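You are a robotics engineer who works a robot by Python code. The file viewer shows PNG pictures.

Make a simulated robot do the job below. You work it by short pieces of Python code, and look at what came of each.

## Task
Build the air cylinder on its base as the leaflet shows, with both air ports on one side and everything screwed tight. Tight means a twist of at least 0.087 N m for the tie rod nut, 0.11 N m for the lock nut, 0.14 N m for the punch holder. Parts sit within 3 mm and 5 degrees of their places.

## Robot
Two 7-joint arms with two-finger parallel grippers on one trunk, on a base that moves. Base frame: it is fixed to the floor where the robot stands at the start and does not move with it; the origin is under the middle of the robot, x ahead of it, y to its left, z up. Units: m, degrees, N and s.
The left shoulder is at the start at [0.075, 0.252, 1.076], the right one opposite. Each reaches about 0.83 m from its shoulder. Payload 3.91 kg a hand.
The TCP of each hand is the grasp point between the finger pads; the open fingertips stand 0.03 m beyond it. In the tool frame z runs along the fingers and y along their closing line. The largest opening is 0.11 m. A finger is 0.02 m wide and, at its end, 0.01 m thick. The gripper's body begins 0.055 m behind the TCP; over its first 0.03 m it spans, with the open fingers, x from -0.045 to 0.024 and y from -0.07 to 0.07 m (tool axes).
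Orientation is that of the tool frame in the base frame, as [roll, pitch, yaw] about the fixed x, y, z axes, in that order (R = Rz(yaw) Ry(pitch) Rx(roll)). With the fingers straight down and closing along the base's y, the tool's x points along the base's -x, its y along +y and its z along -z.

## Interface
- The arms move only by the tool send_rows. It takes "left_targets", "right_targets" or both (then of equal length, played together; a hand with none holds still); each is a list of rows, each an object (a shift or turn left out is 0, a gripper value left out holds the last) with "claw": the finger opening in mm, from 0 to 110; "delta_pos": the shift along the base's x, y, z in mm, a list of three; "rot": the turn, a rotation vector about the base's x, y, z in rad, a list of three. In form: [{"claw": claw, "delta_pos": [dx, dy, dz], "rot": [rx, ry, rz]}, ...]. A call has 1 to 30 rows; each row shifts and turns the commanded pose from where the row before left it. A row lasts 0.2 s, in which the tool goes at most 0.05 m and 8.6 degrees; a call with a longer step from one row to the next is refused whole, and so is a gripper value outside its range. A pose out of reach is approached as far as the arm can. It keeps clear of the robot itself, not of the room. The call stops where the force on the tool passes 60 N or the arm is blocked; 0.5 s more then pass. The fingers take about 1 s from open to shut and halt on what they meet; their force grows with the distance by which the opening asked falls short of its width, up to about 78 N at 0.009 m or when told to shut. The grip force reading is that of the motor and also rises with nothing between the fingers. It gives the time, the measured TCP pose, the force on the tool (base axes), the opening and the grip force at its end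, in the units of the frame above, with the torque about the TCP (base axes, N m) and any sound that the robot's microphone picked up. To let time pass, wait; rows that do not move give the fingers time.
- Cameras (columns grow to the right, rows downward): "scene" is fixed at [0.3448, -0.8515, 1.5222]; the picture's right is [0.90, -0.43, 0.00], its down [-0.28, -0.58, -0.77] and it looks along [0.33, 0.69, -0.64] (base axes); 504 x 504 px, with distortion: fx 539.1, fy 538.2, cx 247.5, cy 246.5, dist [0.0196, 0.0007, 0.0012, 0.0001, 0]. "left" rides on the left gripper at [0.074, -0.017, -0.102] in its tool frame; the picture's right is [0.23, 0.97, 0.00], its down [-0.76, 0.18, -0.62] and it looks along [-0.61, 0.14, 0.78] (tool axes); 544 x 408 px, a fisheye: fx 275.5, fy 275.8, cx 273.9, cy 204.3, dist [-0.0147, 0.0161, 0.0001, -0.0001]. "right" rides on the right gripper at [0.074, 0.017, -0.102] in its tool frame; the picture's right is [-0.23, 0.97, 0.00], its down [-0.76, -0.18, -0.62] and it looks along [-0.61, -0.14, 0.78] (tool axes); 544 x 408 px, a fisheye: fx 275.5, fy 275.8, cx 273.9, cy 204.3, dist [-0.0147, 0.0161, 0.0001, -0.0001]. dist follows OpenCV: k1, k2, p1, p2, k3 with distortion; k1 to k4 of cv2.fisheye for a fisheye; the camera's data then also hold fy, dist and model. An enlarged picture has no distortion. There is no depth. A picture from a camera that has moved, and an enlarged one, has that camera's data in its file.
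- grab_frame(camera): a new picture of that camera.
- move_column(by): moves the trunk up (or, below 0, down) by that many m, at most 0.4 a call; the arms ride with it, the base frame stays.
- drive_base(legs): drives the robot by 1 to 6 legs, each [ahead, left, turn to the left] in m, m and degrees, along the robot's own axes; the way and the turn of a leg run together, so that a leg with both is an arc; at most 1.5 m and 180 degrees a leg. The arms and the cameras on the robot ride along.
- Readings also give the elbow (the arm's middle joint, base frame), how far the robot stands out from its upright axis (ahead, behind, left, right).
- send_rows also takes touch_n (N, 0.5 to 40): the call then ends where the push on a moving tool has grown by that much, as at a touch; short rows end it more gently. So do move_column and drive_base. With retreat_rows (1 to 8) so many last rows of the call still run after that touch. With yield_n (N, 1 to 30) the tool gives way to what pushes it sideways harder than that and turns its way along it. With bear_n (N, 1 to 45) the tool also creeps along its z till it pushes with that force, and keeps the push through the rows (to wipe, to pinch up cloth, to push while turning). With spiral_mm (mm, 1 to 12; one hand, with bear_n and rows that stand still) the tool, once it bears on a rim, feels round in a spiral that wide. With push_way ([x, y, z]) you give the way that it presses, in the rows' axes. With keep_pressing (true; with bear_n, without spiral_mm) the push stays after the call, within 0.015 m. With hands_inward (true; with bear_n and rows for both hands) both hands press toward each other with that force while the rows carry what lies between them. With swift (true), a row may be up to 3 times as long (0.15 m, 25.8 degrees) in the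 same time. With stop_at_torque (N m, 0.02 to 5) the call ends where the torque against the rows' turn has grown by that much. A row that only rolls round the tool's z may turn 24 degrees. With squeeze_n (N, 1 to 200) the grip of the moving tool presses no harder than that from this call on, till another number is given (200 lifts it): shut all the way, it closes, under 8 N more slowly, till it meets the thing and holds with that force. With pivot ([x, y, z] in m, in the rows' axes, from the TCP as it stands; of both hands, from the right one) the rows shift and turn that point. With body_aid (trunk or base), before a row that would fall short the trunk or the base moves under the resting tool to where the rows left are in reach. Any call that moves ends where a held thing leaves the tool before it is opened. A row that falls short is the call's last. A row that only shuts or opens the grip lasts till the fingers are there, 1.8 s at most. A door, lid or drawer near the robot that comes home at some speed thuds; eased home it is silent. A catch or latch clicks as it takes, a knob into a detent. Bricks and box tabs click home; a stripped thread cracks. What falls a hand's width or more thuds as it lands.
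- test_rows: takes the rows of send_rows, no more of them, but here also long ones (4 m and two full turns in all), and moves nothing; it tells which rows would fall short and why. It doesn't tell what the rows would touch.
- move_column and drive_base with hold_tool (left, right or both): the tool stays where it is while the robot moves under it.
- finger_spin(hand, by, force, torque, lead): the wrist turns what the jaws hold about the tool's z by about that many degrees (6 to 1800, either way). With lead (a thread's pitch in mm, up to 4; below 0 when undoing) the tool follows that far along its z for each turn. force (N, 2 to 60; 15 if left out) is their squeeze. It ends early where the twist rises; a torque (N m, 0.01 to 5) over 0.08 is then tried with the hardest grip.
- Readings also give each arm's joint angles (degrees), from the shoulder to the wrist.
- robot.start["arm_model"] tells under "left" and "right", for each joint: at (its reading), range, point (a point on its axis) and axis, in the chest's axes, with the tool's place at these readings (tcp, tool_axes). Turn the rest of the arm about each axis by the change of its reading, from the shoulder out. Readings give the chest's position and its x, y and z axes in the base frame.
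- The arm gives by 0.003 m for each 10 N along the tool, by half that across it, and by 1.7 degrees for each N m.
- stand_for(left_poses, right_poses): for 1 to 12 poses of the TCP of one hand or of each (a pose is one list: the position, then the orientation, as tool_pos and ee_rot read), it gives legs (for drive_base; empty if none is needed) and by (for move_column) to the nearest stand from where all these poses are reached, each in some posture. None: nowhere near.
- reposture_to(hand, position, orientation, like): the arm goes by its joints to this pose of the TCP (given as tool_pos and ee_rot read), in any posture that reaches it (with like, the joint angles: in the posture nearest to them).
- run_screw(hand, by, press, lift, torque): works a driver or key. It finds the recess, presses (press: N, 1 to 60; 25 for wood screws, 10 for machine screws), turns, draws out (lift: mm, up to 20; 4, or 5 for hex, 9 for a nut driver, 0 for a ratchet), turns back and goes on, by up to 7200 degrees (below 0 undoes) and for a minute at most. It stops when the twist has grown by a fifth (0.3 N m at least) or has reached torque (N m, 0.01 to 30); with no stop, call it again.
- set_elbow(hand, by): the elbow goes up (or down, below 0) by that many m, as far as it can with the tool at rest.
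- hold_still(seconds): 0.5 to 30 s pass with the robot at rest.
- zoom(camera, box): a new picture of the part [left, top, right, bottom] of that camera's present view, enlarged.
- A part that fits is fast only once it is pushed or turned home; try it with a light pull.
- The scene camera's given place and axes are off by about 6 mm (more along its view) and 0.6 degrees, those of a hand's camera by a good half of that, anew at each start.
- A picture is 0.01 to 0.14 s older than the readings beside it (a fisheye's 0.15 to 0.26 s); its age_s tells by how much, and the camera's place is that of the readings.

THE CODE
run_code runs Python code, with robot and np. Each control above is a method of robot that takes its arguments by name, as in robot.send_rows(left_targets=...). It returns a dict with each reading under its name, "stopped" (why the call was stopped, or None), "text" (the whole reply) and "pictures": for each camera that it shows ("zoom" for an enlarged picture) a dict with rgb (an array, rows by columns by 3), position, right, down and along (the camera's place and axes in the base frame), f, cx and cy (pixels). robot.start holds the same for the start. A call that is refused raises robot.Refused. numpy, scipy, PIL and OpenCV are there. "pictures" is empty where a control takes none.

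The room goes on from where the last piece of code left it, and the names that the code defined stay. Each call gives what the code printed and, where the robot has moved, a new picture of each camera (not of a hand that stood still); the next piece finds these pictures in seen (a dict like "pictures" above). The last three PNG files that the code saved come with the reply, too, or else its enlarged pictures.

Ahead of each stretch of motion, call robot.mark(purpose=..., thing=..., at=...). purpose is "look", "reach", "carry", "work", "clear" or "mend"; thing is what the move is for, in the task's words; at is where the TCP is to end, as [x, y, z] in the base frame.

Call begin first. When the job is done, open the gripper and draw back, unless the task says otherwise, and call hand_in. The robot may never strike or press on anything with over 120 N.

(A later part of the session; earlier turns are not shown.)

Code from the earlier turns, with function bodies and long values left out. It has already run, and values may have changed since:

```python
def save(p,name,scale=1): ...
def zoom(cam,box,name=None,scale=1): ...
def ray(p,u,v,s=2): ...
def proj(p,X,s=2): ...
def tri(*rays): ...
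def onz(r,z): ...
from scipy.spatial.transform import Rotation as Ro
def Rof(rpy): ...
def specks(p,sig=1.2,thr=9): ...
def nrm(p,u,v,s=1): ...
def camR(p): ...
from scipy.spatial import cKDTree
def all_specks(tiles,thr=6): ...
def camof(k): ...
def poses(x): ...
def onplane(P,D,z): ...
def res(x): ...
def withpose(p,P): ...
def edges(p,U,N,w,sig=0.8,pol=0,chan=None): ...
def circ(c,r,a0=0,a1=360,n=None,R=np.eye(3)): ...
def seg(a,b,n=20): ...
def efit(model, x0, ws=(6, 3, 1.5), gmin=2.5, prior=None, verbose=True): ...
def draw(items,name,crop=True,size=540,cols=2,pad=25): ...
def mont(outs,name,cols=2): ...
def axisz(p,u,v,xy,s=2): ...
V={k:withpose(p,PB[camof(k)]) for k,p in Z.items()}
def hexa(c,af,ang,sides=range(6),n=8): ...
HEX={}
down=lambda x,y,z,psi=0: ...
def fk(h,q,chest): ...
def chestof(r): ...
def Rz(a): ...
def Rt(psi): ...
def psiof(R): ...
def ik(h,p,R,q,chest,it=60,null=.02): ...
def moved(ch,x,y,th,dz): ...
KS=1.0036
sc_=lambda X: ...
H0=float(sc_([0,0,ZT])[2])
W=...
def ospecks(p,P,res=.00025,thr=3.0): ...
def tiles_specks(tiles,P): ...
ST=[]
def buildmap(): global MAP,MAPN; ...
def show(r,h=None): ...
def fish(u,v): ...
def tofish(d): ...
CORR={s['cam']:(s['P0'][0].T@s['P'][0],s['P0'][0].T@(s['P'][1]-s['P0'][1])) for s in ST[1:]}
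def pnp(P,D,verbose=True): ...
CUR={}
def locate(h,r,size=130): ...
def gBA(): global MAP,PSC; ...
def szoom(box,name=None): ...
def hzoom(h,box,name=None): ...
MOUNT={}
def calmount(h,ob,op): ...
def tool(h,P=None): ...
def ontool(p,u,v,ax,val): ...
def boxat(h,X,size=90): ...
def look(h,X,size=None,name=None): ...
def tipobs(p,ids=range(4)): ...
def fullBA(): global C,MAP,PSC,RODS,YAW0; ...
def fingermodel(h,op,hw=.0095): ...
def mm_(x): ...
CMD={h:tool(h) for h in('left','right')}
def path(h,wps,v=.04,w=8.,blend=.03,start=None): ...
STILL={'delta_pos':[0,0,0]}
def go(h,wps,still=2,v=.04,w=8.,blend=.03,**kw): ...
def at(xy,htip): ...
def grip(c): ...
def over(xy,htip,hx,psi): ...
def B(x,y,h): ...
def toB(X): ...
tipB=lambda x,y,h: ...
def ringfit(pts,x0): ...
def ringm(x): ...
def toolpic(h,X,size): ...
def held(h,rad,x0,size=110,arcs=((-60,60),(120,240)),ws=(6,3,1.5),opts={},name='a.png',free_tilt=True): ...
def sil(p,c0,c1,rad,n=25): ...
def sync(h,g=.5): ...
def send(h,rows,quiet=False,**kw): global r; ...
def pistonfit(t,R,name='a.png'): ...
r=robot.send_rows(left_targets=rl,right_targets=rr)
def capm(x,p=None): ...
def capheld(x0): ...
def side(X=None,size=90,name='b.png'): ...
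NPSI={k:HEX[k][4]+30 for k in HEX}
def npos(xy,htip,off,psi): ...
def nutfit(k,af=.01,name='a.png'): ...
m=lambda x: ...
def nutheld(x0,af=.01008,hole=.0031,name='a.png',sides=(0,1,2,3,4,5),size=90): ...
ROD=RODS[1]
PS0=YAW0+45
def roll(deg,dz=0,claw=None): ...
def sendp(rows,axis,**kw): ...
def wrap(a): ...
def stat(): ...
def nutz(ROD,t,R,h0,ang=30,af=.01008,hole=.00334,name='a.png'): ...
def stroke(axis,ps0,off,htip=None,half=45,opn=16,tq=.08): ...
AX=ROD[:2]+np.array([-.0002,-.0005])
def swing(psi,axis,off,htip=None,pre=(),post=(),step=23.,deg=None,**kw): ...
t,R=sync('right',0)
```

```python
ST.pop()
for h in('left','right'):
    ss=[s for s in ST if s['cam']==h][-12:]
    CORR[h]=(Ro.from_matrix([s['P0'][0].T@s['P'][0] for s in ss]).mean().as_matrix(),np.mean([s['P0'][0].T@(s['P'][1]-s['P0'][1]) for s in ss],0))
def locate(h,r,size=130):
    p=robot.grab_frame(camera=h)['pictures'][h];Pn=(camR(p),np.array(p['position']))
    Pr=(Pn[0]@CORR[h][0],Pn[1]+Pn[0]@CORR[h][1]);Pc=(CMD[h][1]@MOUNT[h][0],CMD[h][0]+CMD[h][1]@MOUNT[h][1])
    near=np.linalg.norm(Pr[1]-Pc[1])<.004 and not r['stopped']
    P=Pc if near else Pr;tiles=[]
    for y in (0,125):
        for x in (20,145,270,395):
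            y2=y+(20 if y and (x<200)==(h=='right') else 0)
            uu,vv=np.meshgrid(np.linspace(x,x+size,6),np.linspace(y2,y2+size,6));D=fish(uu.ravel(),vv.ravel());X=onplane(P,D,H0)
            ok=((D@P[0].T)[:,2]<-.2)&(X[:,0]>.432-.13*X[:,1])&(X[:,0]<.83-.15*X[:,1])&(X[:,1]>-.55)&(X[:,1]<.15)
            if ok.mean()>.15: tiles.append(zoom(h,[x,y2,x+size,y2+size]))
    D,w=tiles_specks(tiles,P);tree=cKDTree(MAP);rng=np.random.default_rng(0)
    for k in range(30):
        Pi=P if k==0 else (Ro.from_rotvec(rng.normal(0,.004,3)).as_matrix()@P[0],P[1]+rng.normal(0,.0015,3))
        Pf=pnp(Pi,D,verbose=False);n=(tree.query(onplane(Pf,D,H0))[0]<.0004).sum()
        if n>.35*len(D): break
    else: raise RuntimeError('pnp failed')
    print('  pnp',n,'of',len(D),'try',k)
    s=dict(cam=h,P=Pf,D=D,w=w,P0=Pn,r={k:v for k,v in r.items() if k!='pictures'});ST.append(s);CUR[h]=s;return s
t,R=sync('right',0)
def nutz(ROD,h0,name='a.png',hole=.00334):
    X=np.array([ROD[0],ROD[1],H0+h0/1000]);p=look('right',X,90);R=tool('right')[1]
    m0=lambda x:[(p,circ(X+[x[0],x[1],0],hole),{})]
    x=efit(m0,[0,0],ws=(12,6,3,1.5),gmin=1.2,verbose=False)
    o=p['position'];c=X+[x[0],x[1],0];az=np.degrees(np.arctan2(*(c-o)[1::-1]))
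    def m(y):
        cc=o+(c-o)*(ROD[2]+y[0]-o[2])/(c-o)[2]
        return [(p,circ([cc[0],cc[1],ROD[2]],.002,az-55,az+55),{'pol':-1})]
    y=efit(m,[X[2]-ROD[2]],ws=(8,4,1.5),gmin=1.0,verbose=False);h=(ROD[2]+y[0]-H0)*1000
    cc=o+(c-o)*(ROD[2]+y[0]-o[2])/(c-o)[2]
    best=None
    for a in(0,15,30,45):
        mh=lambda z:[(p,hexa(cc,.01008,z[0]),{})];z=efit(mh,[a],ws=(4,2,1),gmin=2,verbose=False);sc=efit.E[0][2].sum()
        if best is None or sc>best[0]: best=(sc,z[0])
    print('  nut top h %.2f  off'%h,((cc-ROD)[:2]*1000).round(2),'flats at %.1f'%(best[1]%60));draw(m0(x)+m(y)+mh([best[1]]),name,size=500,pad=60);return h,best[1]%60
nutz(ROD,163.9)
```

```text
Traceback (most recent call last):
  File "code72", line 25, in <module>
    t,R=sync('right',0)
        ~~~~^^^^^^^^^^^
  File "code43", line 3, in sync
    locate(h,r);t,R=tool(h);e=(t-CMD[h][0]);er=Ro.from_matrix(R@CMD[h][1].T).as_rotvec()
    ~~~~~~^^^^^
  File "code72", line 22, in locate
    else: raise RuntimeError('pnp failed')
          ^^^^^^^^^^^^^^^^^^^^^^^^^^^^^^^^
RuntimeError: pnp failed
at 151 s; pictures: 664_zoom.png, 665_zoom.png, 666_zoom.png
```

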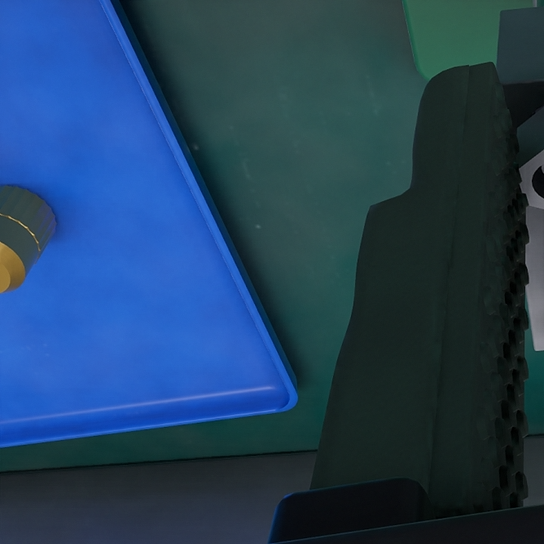

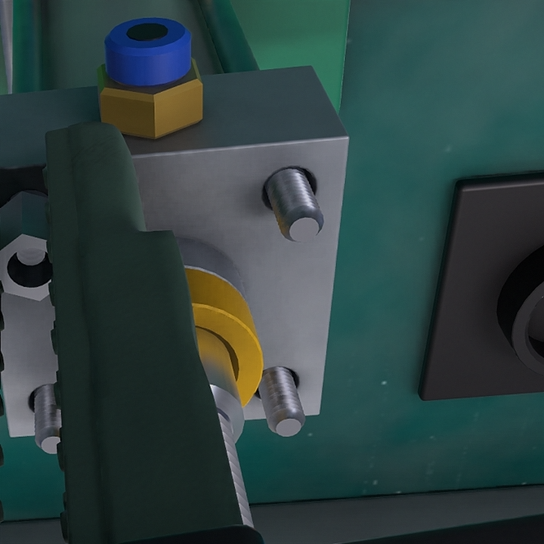

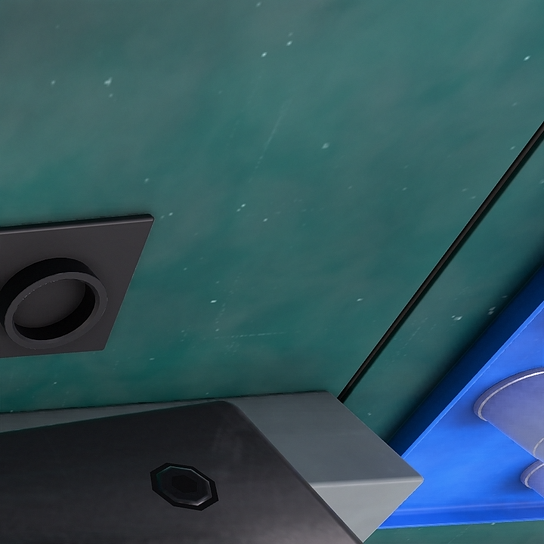

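```python
def locate(h,r,size=130):
    p=robot.grab_frame(camera=h)['pictures'][h];Pn=(camR(p),np.array(p['position']))
    Pr=(Pn[0]@CORR[h][0],Pn[1]+Pn[0]@CORR[h][1]);Pc=(CMD[h][1]@MOUNT[h][0],CMD[h][0]+CMD[h][1]@MOUNT[h][1])
    near=np.linalg.norm(Pr[1]-Pc[1])<.004 and not r['stopped']
    P=Pc if near else Pr;tiles=[]
    for y in (0,125):
        for x in (20,145,270,395):
            y2=y+(20 if y and (x<200)==(h=='right') else 0)
            uu,vv=np.meshgrid(np.linspace(x,x+size,6),np.linspace(y2,y2+size,6));D=fish(uu.ravel(),vv.ravel());X=onplane(P,D,H0)
            ok=((D@P[0].T)[:,2]<-.2)&(X[:,0]>.432-.13*X[:,1])&(X[:,0]<.83-.15*X[:,1])&(X[:,1]>-.55)&(X[:,1]<.15)
            if ok.mean()>.15: tiles.append(zoom(h,[x,y2,x+size,y2+size]))
    D,w=tiles_specks(tiles,P);tree=cKDTree(MAP);rng=np.random.default_rng(0);tt=tool(h,P)[0]
    for k in range(60):
        Rk=Rz(((k%30+1)//2)*.5*(-1)**(k+1))
        Pi=(Rk@P[0],tt+Rk@(P[1]-tt))
        if k>=30: Pi=(Ro.from_rotvec(rng.normal(0,.004,3)).as_matrix()@Pi[0],Pi[1]+rng.normal(0,.0015,3))
        Pf=pnp(Pi,D,verbose=False);n=(tree.query(onplane(Pf,D,H0))[0]<.0004).sum()
        if n>.35*len(D): Pf=pnp(Pf,D,verbose=False);break
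    else: raise RuntimeError('pnp failed')
    print('  pnp',n,'of',len(D),'try',k)
    s=dict(cam=h,P=Pf,D=D,w=w,P0=Pn,r={k:v for k,v in r.items() if k!='pictures'});ST.append(s);CUR[h]=s;return s
t,R=sync('right',0)
def nutz(ROD,h0,name='a.png',hole=.00334):
    X=np.array([ROD[0],ROD[1],H0+h0/1000]);p=look('right',X,90);R=tool('right')[1]
    m0=lambda x:[(p,circ(X+[x[0],x[1],0],hole),{})]
    x=efit(m0,[0,0],ws=(12,6,3,1.5),gmin=1.2,verbose=False)
    o=p['position'];c=X+[x[0],x[1],0];az=np.degrees(np.arctan2(*(c-o)[1::-1]))
    def m(y):
        cc=o+(c-o)*(ROD[2]+y[0]-o[2])/(c-o)[2]
        return [(p,circ([cc[0],cc[1],ROD[2]],.002,az-55,az+55),{'pol':-1})]
    y=efit(m,[X[2]-ROD[2]],ws=(8,4,1.5),gmin=1.0,verbose=False);h=(ROD[2]+y[0]-H0)*1000
    cc=o+(c-o)*(ROD[2]+y[0]-o[2])/(c-o)[2]
    best=None
    for a in(0,15,30,45):
        mh=lambda z:[(p,hexa(cc,.01008,z[0]),{})];z=efit(mh,[a],ws=(4,2,1),gmin=2,verbose=False);sc=efit.E[0][2].sum()
        if best is None or sc>best[0]: best=(sc,z[0])
    print('  nut top h %.2f  off'%h,((cc-ROD)[:2]*1000).round(2),'flats at %.1f'%(best[1]%60));draw(m0(x)+m(y)+mh([best[1]]),name,size=500,pad=60);return h,best[1]%60
nutz(ROD,163.9)
```

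```text
pnp 156 of 195 try 23
  tool [ 0.6055 -0.2231  0.9875] B [-24.84 -19.35 155.56] psi 14.04 err mm [-0.09  0.11  0.76] deg [-0.36 -0.    6.68] read-map [ 1.5  0.8 -3.1]
  nut top h 163.87  off [0.15 0.19] flats at 43.9
at 151 s; pictures: a.png
```

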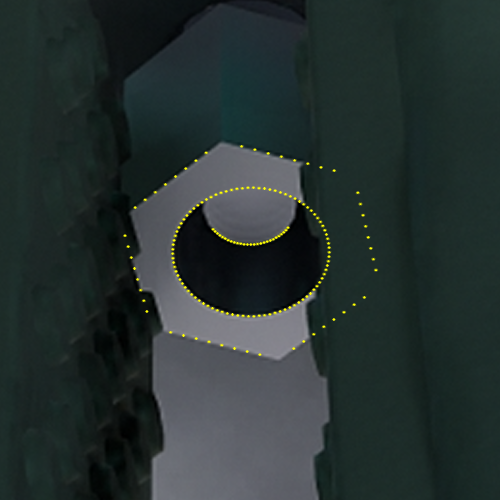

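```python
def stroke(axis,ps0,off,htip=None,half=45,opn=16,tq=.08,shut=7,last=False):
    swing(ps0+half,axis,off,htip,pre=[grip(opn)],post=[grip(shut)],quiet=True);stat()
    if r['stopped']: return False
    swing(ps0-half,axis,off,stop_at_torque=tq,post=[STILL]*2 if last else (),quiet=True);stat()
    return not r['stopped']
for i in range(6):
    if not stroke(AX,PS0,-5.5,154.2 if i>1 else None,last=i==5): break
t,R=sync('right',0);nutz(ROD,162.4)
```

```text
t 154.0 psi 97.4 F [-2.2, 1.0, 0.0] Tz 0.05 op 0.0103 32.4
   t 155.4 psi 7.3 F [0.5, 1.6, -0.2] Tz 0.0 op 0.0103 32.6
   t 158.1 psi 97.2 F [-3.0, 1.3, 0.5] Tz -0.02 op 0.0096 31.2
   t 159.6 psi 6.9 F [0.9, -2.1, 0.6] Tz -0.02 op 0.0096 31.3
   t 162.2 psi 97.4 F [-2.1, 0.4, -0.3] Tz 0.01 op 0.0104 32.3
   t 163.6 psi 7.4 F [-1.2, -1.8, 0.9] Tz -0.01 op 0.0104 32.5
   t 166.2 psi 97.2 F [-0.9, 0.1, 0.0] Tz -0.02 op 0.0094 31.8
   t 167.6 psi 7.2 F [-1.3, 0.4, -0.3] Tz 0.03 op 0.0093 31.8
   t 170.2 psi 97.5 F [-2.0, -1.8, 0.0] Tz -0.03 op 0.0105 32.1
   t 171.7 psi 7.4 F [-1.0, -1.0, -0.2] Tz -0.02 op 0.0105 32.5
   t 173.9 psi 97.3 F [-2.1, -2.4, 0.2] Tz 0.01 op 0.0094 35.1
   t 175.4 psi 7.3 F [-1.5, -0.2, -0.1] Tz -0.03 op 0.0093 33.5
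  pnp 170 of 205 try 1
  tool [ 0.6053 -0.2225  0.9869] B [-25.   -18.77 154.96] psi 8.07 err mm [-0.32  0.66  0.76] deg [-0.29 -0.01  0.71] read-map [ 1.2 -0.1 -4.1]
  nut top h 162.35  off [0.19 0.15] flats at 38.4
at 175 s; pictures: scene, a.png
```

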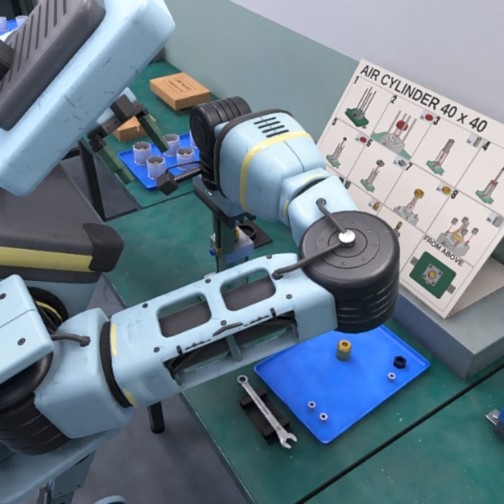

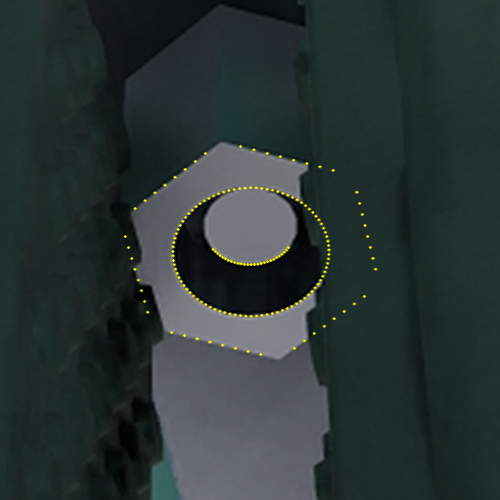

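```python
for i in range(3):
    swing(PS0+15,AX,-5.5,pre=[grip(16)],post=[grip(6)],quiet=True);stat()
    swing(PS0-45,AX,-5.5,step=6,stop_at_torque=.1,post=[STILL]*2,quiet=True);stat()
    if r['stopped'] or r['right_ft_torque'][2]>.06: break
    if i==1: break
t,R=sync('right',0);nutz(ROD,162.0);pl=side()
```

```text
t 178.0 psi 67.2 F [0.2, 0.4, 0.3] Tz 0.0 op 0.0093 37.3
   t 180.5 psi 7.5 F [-0.4, 0.4, 0.1] Tz 0.02 op 0.0093 37.0
   t 182.9 psi 67.5 F [-1.0, 0.5, 0.7] Tz 0.02 op 0.0093 38.8
   t 185.4 psi 7.1 F [-0.2, 0.4, 0.3] Tz 0.0 op 0.0093 38.0
  pnp 177 of 205 try 0
  tool [ 0.606  -0.2225  0.9869] B [-24.32 -18.89 154.88] psi 7.54 err mm [0.36 0.64 0.68] deg [ 0.07 -0.01  0.19] read-map [ 0.7 -0.3 -3.7]
  nut top h 161.99  off [0.17 0.13] flats at 38.2
at 185 s; pictures: scene, a.png, b.png
```

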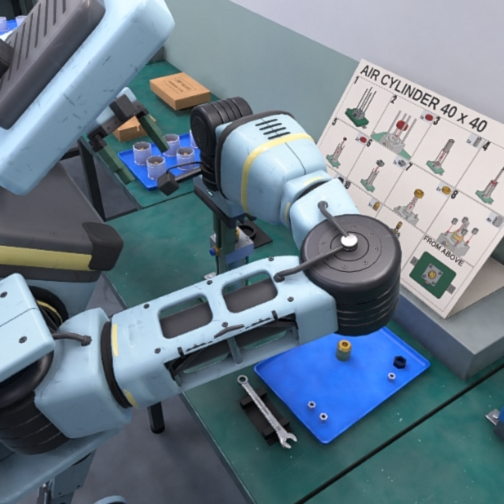

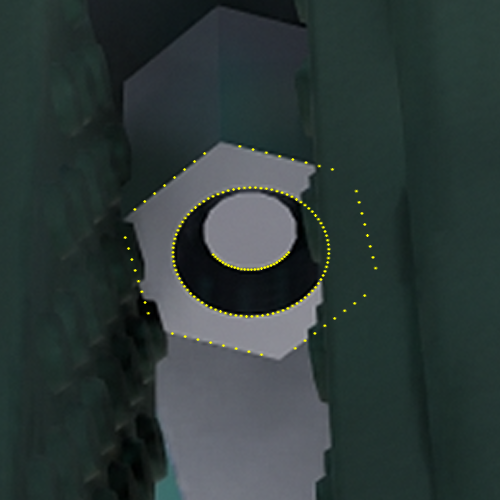

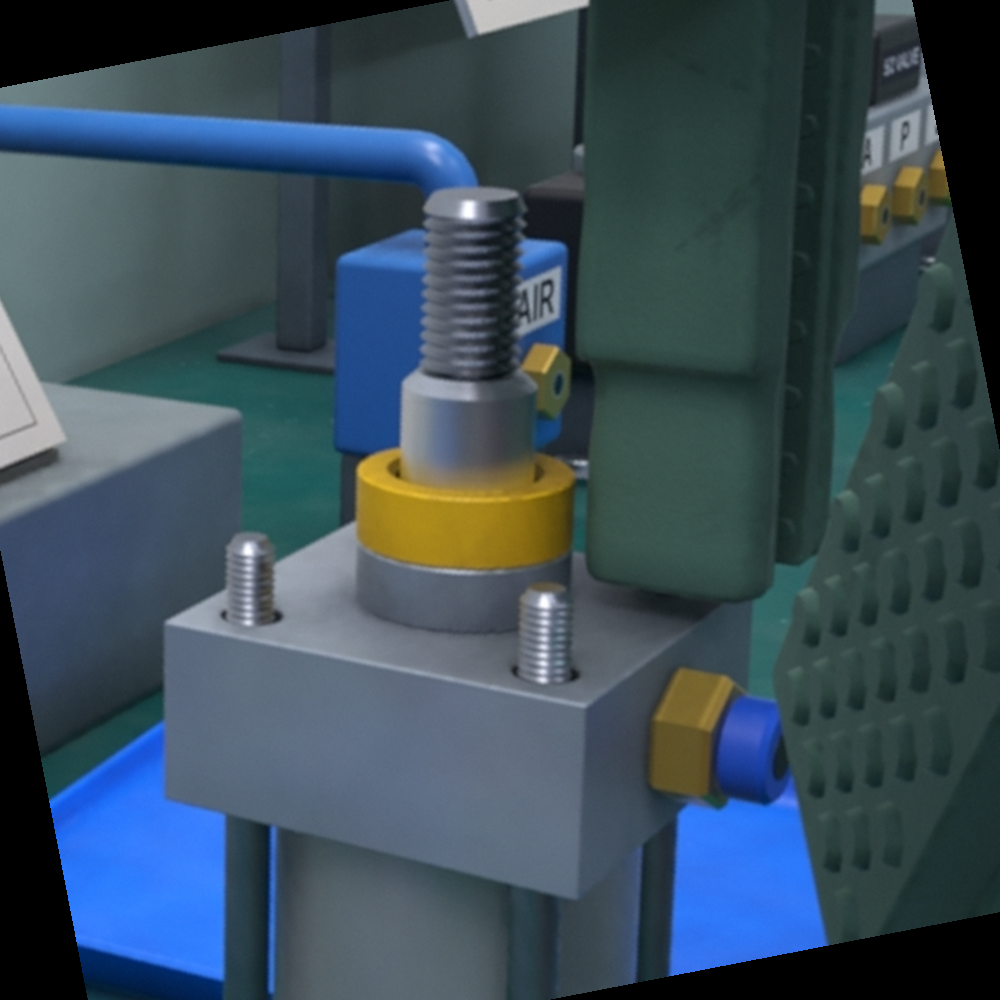

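```python
swing(PS0+15,AX,-5.5,pre=[grip(16)],post=[grip(6)],quiet=True);stat()
swing(PS0-45,AX,-5.5,step=4,stop_at_torque=.1,post=[STILL]*2,quiet=True);stat()
cm=CMD['right'];t,R=sync('right',0);nutz(ROD,161.9);pl=side()
```

```text
t 187.8 psi 67.4 F [0.6, -0.4, 0.0] Tz 0.01 op 0.0093 39.0
   t 191.8 psi 7.3 F [-1.1, 0.6, -1.9] Tz 0.01 op 0.0093 38.4
  pnp 168 of 196 try 0
  tool [ 0.6058 -0.2225  0.9861] B [-24.56 -18.85 154.16] psi 7.31 err mm [ 0.12  0.64 -0.04] deg [-0.01  0.16 -0.05] read-map [ 0.9 -0.3 -3.4]
  nut top h 161.84  off [0.19 0.15] flats at 37.4
at 192 s; pictures: scene, a.png, b.png
```

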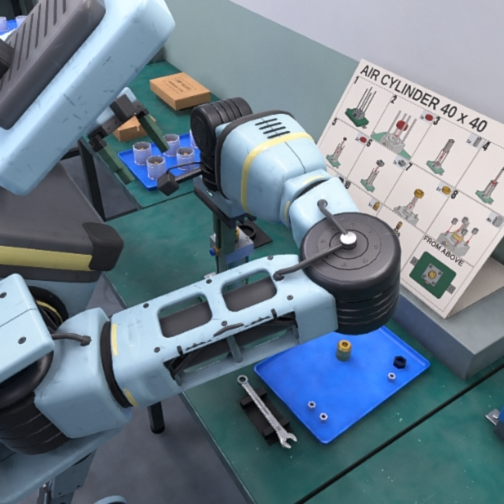

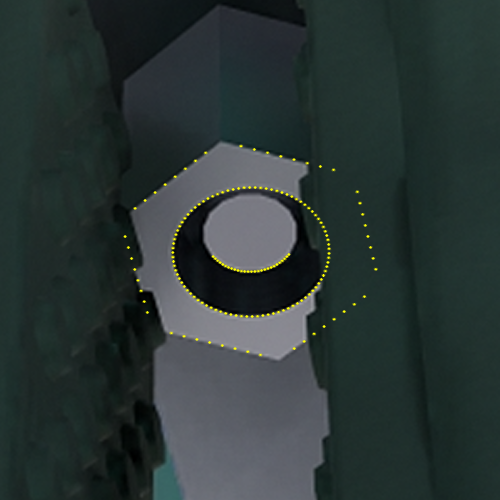

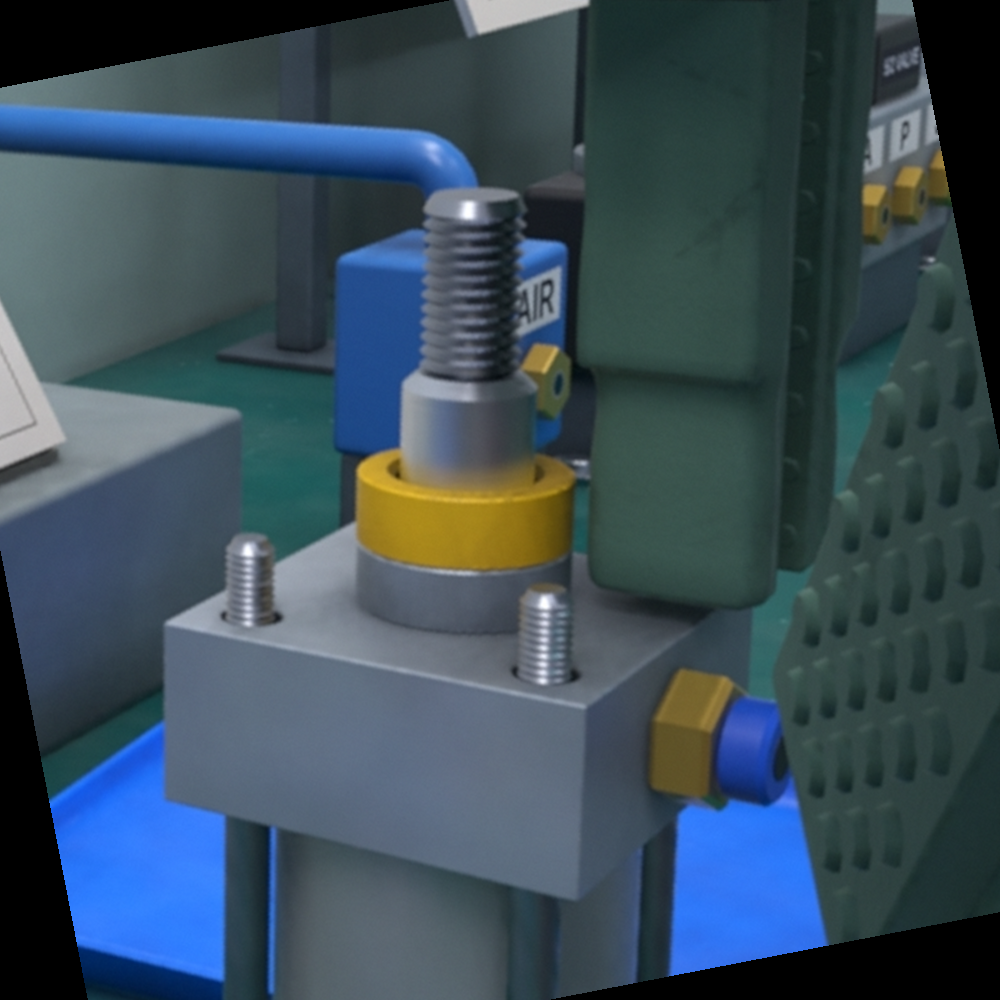

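```python
swing(PS0+15,AX,-5.5,pre=[grip(16)],post=[grip(6)],quiet=True);stat()
swing(PS0-45,AX,-5.5,step=4,stop_at_torque=.1,post=[STILL]*2,quiet=True);stat()
cm=CMD['right'];t,R=sync('right',0);nutz(ROD,161.75);pl=side()
```

```text
t 194.7 psi 67.5 F [0.8, -0.7, 3.5] Tz 0.0 op 0.0092 40.9
   t 198.2 psi 7.0 F [0.9, 1.2, 3.2] Tz 0.01 op 0.0092 40.6
  pnp 155 of 187 try 0
  tool [ 0.6061 -0.2224  0.9879] B [-24.22 -18.8  155.95] psi 7.53 err mm [0.45 0.74 1.75] deg [-0.12 -0.02  0.17] read-map [ 2.  -1.5 -1.7]
  nut top h 161.69  off [0.13 0.11] flats at 38.0
at 198 s; pictures: scene, a.png, b.png
```

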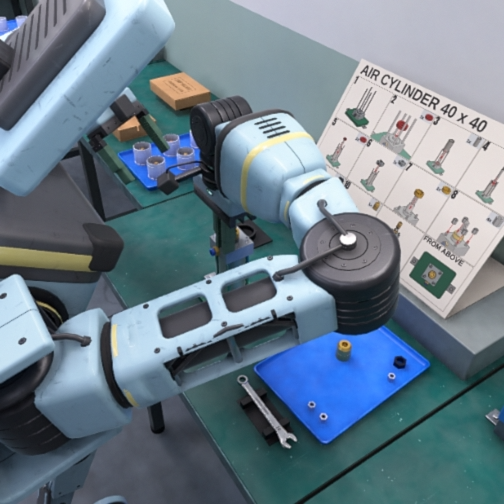

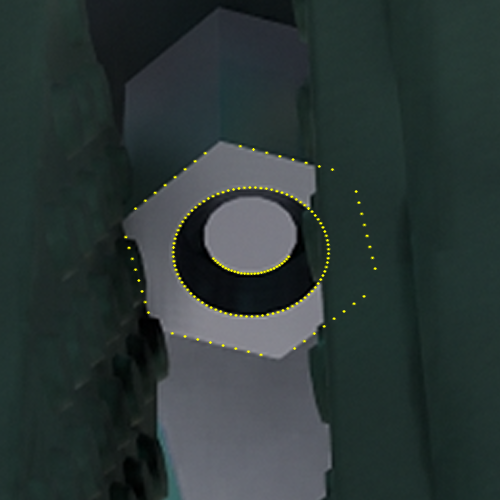

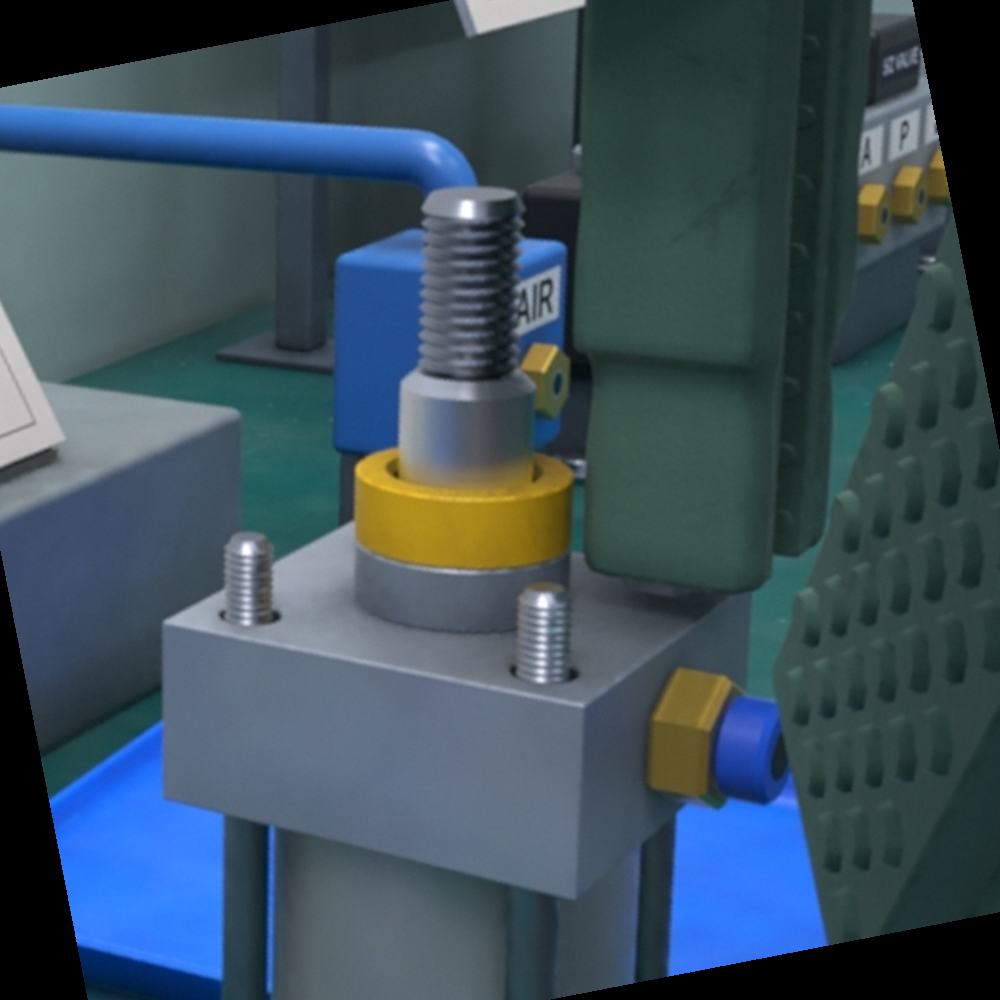

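```python
for k in('n1','n2','n3'):
    hxx=HEX[k]
    m=lambda x:[(V['sh'],hexa(hxx[:3]-[0,0,x[0]],hxx[3],hxx[4],(3,4)),{}),(V['rt'],hexa(hxx[:3]-[0,0,x[0]],hxx[3],hxx[4],(2,3)),{})]
    print(efit(m,[.0115],ws=(3,1.5),gmin=1)*KS)
p=look('right',B(-19,-19,156),90)
c=np.array([ROD[0]+.00013,ROD[1]+.00011,H0+.16169])
m=lambda x:[(p,hexa(c-[0,0,x[0]],.01008,38,(2,3)),{})]
x=efit(m,[.0113],ws=(6,3,1.5),gmin=.8);print(x);draw(m(x),'a.png',size=700,pad=100)
```

```text
n 32 of 32 med px 0.09
[0.011]
   n 32 of 32 med px 0.04
[0.011]
   n 32 of 32 med px 0.04
[0.011]
   n 14 of 16 med px 0.02
[0.011]
at 198 s; pictures: a.png
```

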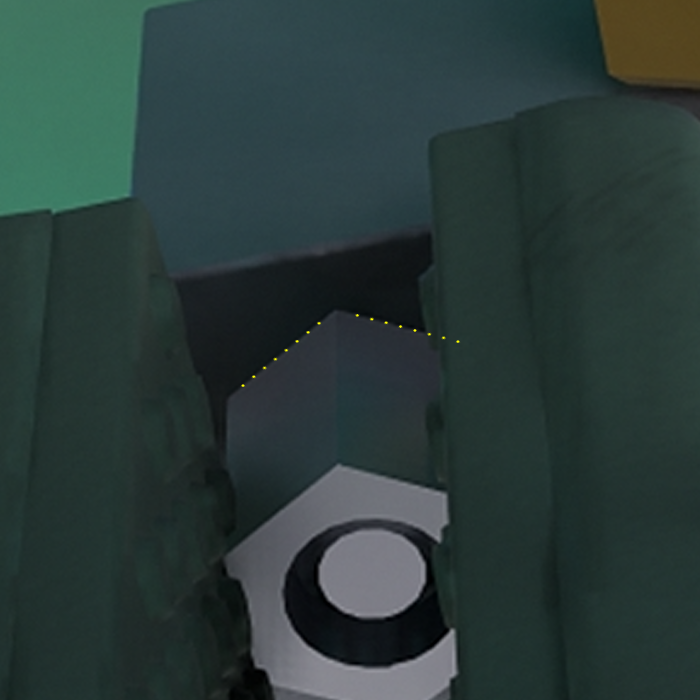

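```python
for i in range(2):
    if not stroke(AX,PS0,-5.5,153.2): break
if not r['stopped']:
    swing(PS0+15,AX,-5.5,pre=[grip(16)],post=[grip(6)],quiet=True);stat()
    swing(PS0-45,AX,-5.5,step=4,stop_at_torque=.1,post=[STILL]*2,quiet=True);stat()
cm=CMD['right'];t,R=sync('right',0);nutz(ROD,161.1);pl=side()
```

```text
t 201.0 psi 97.1 F [0.4, 0.3, 0.3] Tz 0.0 op 0.0103 33.8
   t 202.4 psi 7.3 F [-1.9, 0.2, -0.4] Tz 0.01 op 0.0103 33.4
   t 205.0 psi 97.5 F [-2.4, -2.2, 0.7] Tz 0.01 op 0.0093 33.5
   t 206.4 psi 7.3 F [-1.2, 0.5, 0.3] Tz -0.01 op 0.0092 33.1
   t 208.8 psi 67.1 F [0.0, 0.3, -0.3] Tz -0.01 op 0.0092 40.4
right t 212.8 [0.6084, -0.2242, 0.9823] [179.9, -0.3, -160.9] F [-0.3, 0.0, 0.5] T [0.04, -0.01, 0.04] op 0.0089 39.9 q [133.8, 22.9, -86.1, 111.5, 104.0, -93.8, 77.7]
STOPPED: stopped in row 13 (right hand): the torque grew by the amount asked; the commanded pose is now the measured one
   t 212.8 psi 19.1 F [-0.3, 0.0, 0.5] Tz 0.04 op 0.0089 39.9
  pnp 178 of 211 try 0
  tool [ 0.6058 -0.2237  0.9858] B [-24.72 -20.03 153.83] psi 18.68 err mm [ 0.11 -0.54  0.63] deg [ 0.05  0.1  11.32] read-map [ 2.6 -0.5 -3.5]
  nut top h 161.05  off [0.1  0.14] flats at 49.3
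at 213 s; pictures: scene, right, a.png, b.png
```

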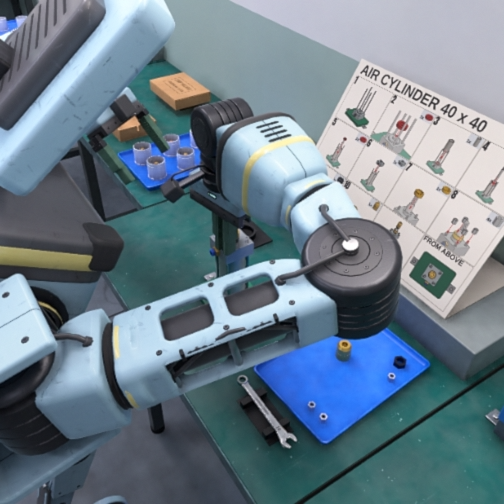

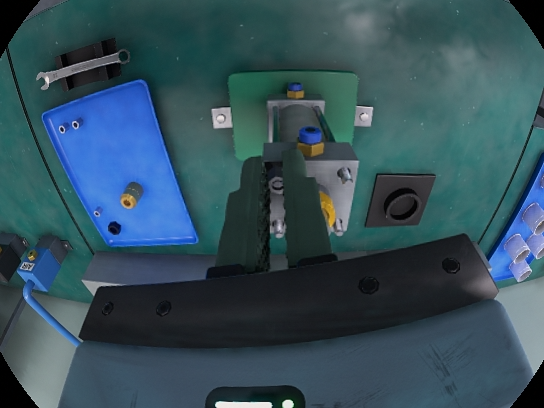

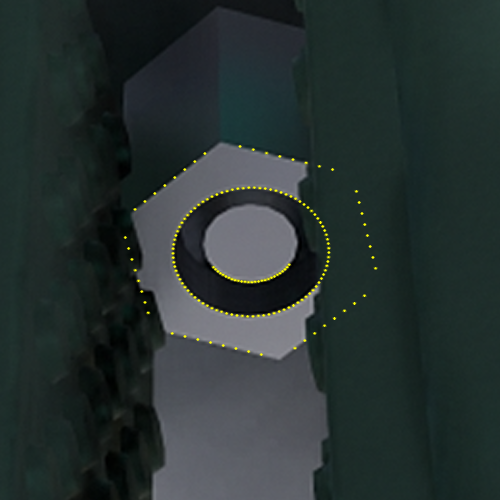

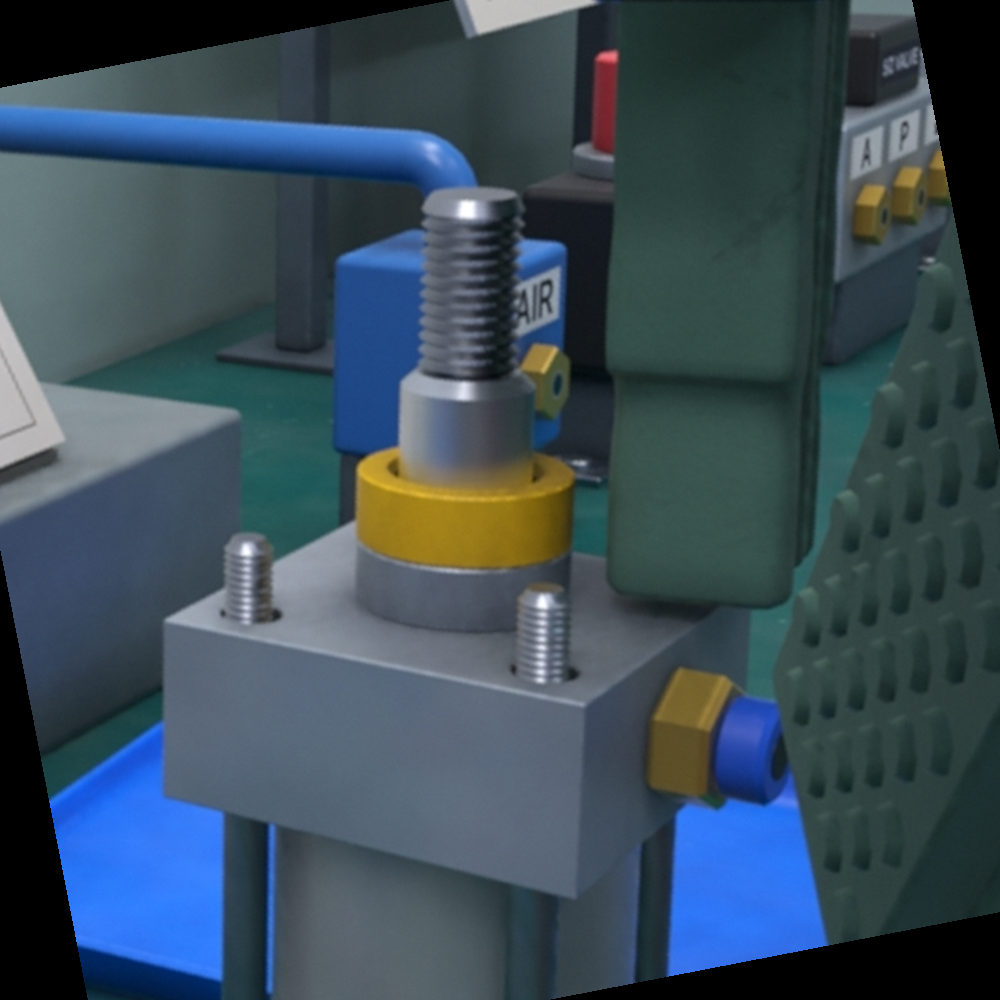

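```python
def twist(axis):
    p0=CMD['right'][0];d=p0[:2]-np.asarray(axis)[:2];F=r['right_contact_force'];return r['right_ft_torque'][2]+d[0]*F[1]-d[1]*F[0]
for i in range(3):
    sendp([roll(-1)]*2+[STILL]*3,ROD,quiet=True);stat();print('   twist %.3f'%twist(ROD))
    if twist(ROD)>.135: break
print(r['text'])
t,R=sync('right',0);nutz(ROD,161.05)
```

```text
t 213.9 psi 17.0 F [-0.2, 0.6, 0.4] Tz 0.03 op 0.0089 39.7
   twist 0.026
   t 215.0 psi 15.4 F [-0.5, -0.3, 0.7] Tz 0.1 op 0.0089 40.2
   twist 0.101
   t 216.1 psi 13.1 F [0.0, 0.3, 0.4] Tz 0.06 op 0.0089 39.7
   twist 0.058
time: 216.1
left_tool_pos: [0.5416, 0.0111, 1.0267]
left_ee_rot: [179.9, 38.1, 130.4]
left_contact_force: [-1.0, 0.5, -0.4]
left_mean force: [0.1, -0.19, 0.31]
left_ft_torque: [-0.03, -0.01, 0.0]
left_opening: 0.11
left_grip_force: 0.0
left_joint angles: [128.1, 73.5, -72.6, 142.0, -79.2, 65.9, -165.0]
left_elbow: [0.308, 0.3559, 1.099]
right_tool_pos: [0.6082, -0.2237, 0.9823]
right_ee_rot: [180.0, -0.2, -166.9]
right_contact_force: [0.0, 0.3, 0.4]
right_mean force: [-0.33, 0.24, 0.19]
right_ft_torque: [-0.01, 0.0, 0.06]
right_opening: 0.0089
right_grip_force: 39.7
right_joint angles: [134.1, 22.8, -86.4, 111.5, 104.1, -93.5, 83.8]
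right_elbow: [0.6173, -0.534, 1.1472]
right joints allow a turn about the tool's z of: [90.0, -250.0]
trunk travel left (down, up): [-0.339, 0.176]
robot x, y, heading: [0.1858, -0.2285, 7.6]
stands out: [0.474, 0.309, 0.629, 0.411]
chest position: [0.2452, -0.2228, 1.0855]
chest axes: [[0.8459, 0.1096, -0.5219], [-0.1285, 0.9917, 0.0], [0.5176, 0.0671, 0.853]]
  pnp 168 of 201 try 0
  tool [ 0.6056 -0.2232  0.9858] B [-24.82 -19.45 153.83] psi 13.14 err mm [-0.02 -0.03 -0.  ] deg [ 0.   -0.1   0.47] read-map [ 2.6 -0.5 -3.5]
  nut top h 161.03  off [0.15 0.14] flats at 43.9
at 216 s; pictures: scene, right, a.png
```

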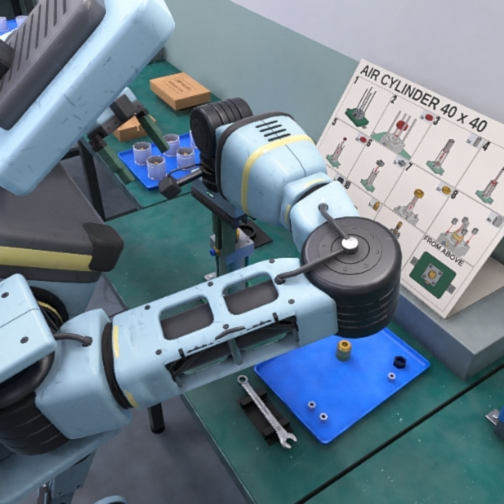

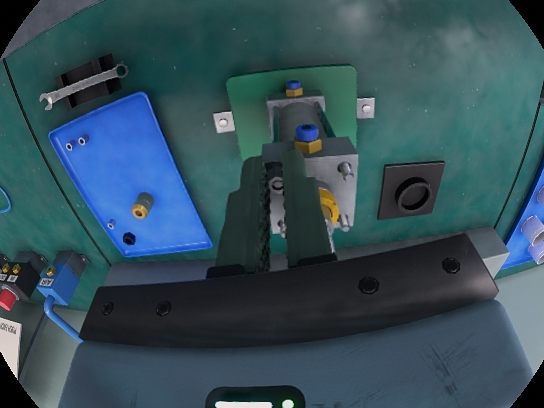

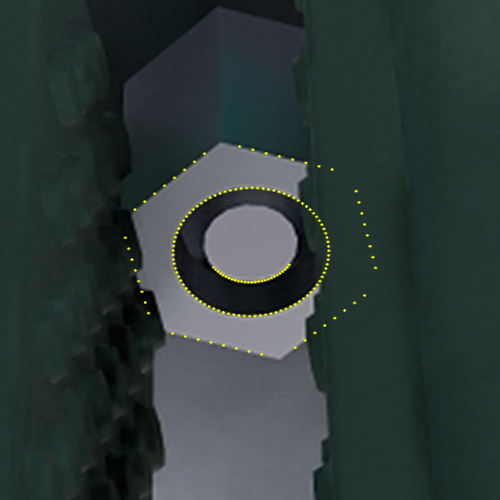

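```python
ps=psiof(CMD['right'][1])
swing(ps+61,AX,-5.5,153.2,pre=[grip(16)],post=[grip(5)],quiet=True);stat()
swing(ps+5,AX,-5.5,step=2.5,stop_at_torque=.16,post=[STILL]*2,quiet=True);stat()
t,R=sync('right',0);nutz(ROD,161.0);pl=side()
```

```text
t 218.7 psi 74.2 F [-0.9, 0.9, 0.7] Tz 0.03 op 0.009 39.0
right t 220.2 [0.61, -0.2285, 0.9805] [179.9, -0.2, -112.2] F [-0.1, 0.4, 0.6] T [-0.07, -0.01, 0.03] op 0.009 38.8 q [130.6, 23.2, -82.5, 111.5, 102.1, -97.2, 29.2]
STOPPED: stopped in row 4 (right hand): the torque grew by the amount asked; the commanded pose is now the measured one
   t 220.2 psi 67.8 F [-0.1, 0.4, 0.6] Tz 0.03 op 0.009 38.8
  pnp 118 of 146 try 0
  tool [ 0.609 -0.228  0.985] B [-22.09 -24.65 153.06] psi 67.84 err mm [ 3.1  -3.83 -0.14] deg [ 0.14  0.01 50.16] read-map [ 1.  -0.5 -4.5]
  nut top h 161.03  off [0.09 0.09] flats at 39.5
at 220 s; pictures: scene, right, a.png, b.png
```

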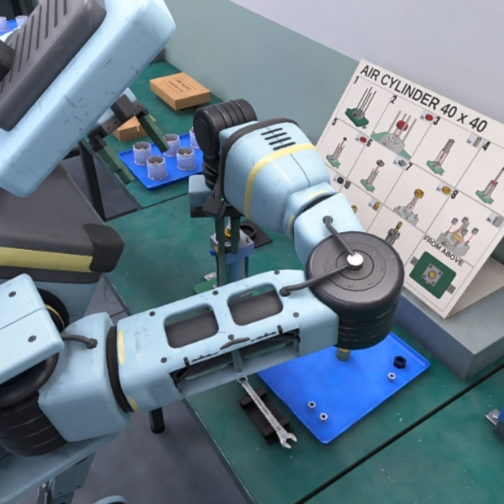

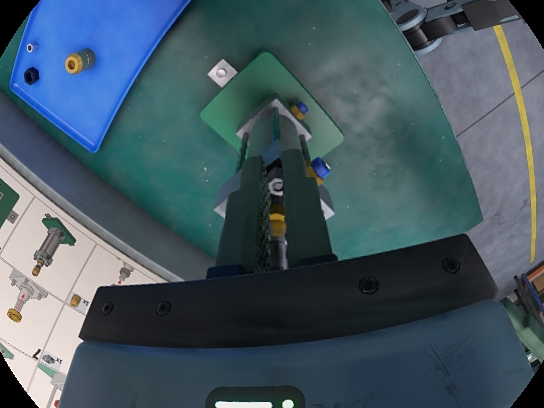

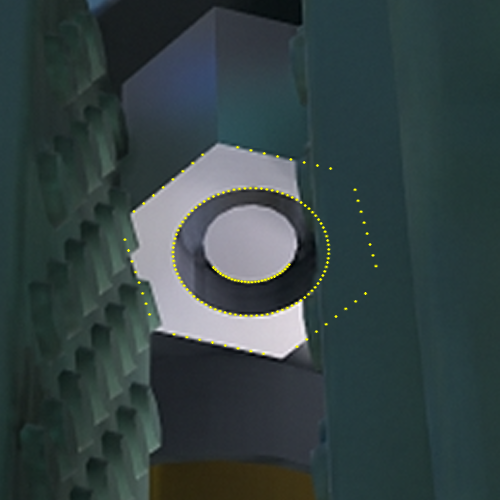

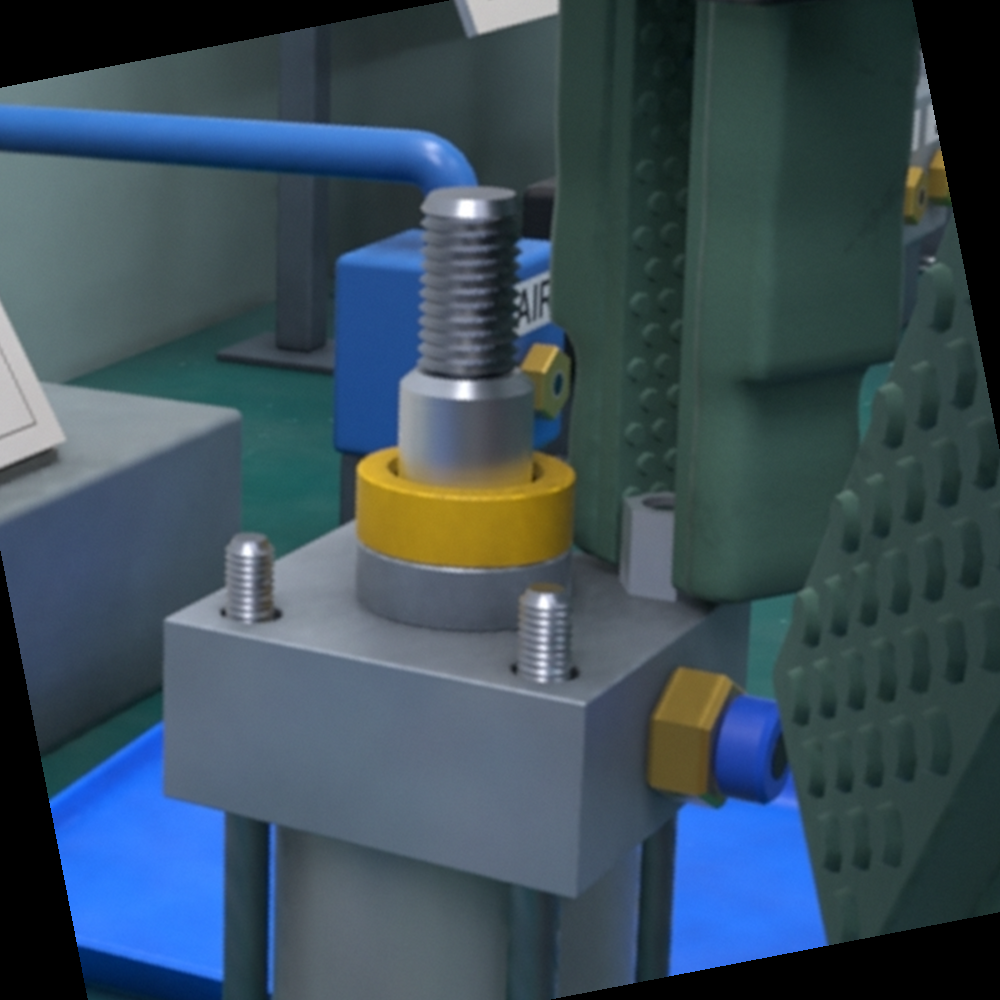

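```python
sendp([roll(-.7)]*16,ROD,stop_at_torque=.17,quiet=True);stat()
t,R=sync('right',0);nutz(ROD,161.0)
```

```text
right t 225.3 [0.6092, -0.2272, 0.9814] [179.9, -0.2, -121.6] F [0.2, -0.1, 0.1] T [-0.05, -0.01, 0.06] op 0.0092 38.9 q [130.9, 23.2, -82.9, 111.6, 102.2, -96.8, 38.7]
STOPPED: stopped in row 15 (right hand): the torque grew by the amount asked; the commanded pose is now the measured one
   t 225.3 psi 58.4 F [0.2, -0.1, 0.1] Tz 0.06 op 0.0092 38.9
  pnp 118 of 154 try 0
  tool [ 0.608  -0.2275  0.985 ] B [-22.95 -24.03 153.04] psi 58.39 err mm [ 0.19 -0.06 -0.02] deg [ 0.03 -0.05  1.76] read-map [ 1.2  0.3 -3.6]
  nut top h 161.02  off [0.15 0.12] flats at 32.3
at 225 s; pictures: scene, right, a.png
```

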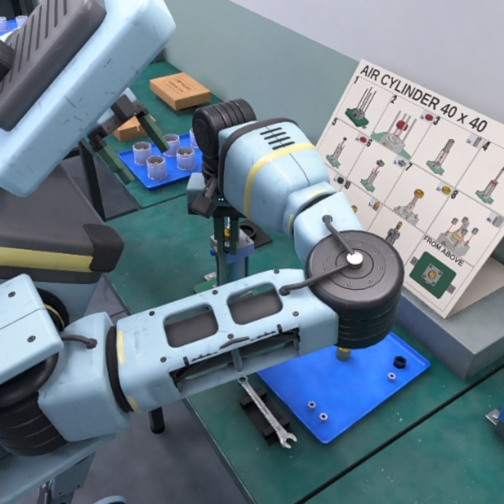

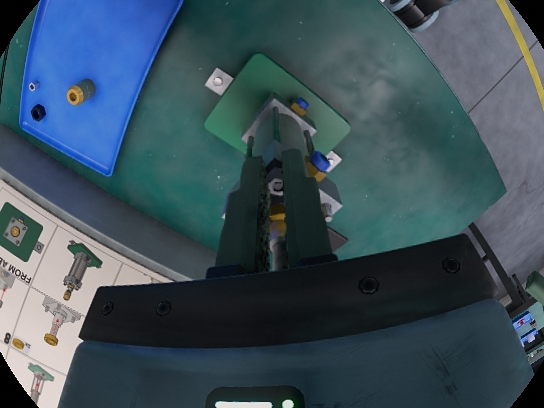

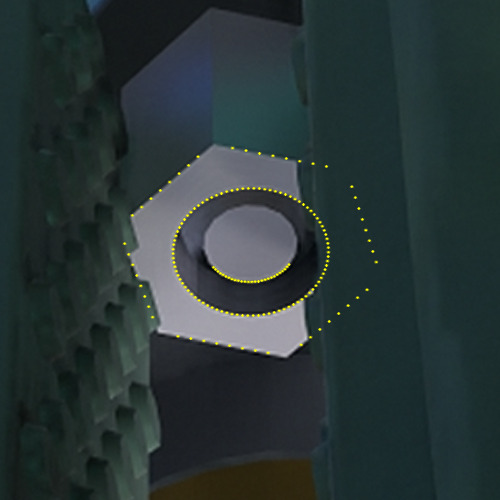

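```python
def fetch(k,ps,off,via,opn=24):
    p0,R0=CMD['right']
    robot.mark(purpose='clear',thing='tie rod nut',at=list(p0+[0,0,.06]))
    send('right',[grip(17)],quiet=True)
    robot.mark(purpose='reach',thing=THING,at=list(npos(W[k],5.5,off,ps)))
    wps=via+[(npos(W[k],85,off,ps),ps,opn),(npos(W[k],21,off,ps),None,None)]
    rows,_=path('right',wps,v=.04,w=8,blend=.02);tr=robot.test_rows(right_targets=rows)['text'];assert 'every row' in tr,tr
    go('right',wps,v=.04,w=8,blend=.02)
    return sync('right',.6)
THING='tie rod nut'
ps=NPSI['n1']+60
t,R=fetch('n1',ps,4.7,[(at(CMD['right'][0],205),None,None),(tipB(-22,-130,190),80,24)])
x=nutfit('n1');pl=side()
```

```text
right t 228.6 [0.642, -0.4578, 0.8493] [179.7, -0.1, -76.4] F [-0.3, -0.1, -0.1] T [-0.04, 0.0, 0.01] op 0.0241 0.0 q [111.8, 63.8, -86.0, 124.8, 84.1, -88.9, -35.3]
  pnp 47 of 53 try 0
  tool [ 0.6407 -0.4579  0.8534] B [ -20.08 -256.75   21.41] psi 103.68 err mm [-0.15 -1.56  0.41] deg [-0.04  0.24 -0.08] read-map [ 1.3  0.1 -4.1]
   n 48 of 48 med px 0.06
n1 [-0.1483  0.1126] [ 0.0101 13.6415]
at 229 s; pictures: scene, right, a.png, b.png
```

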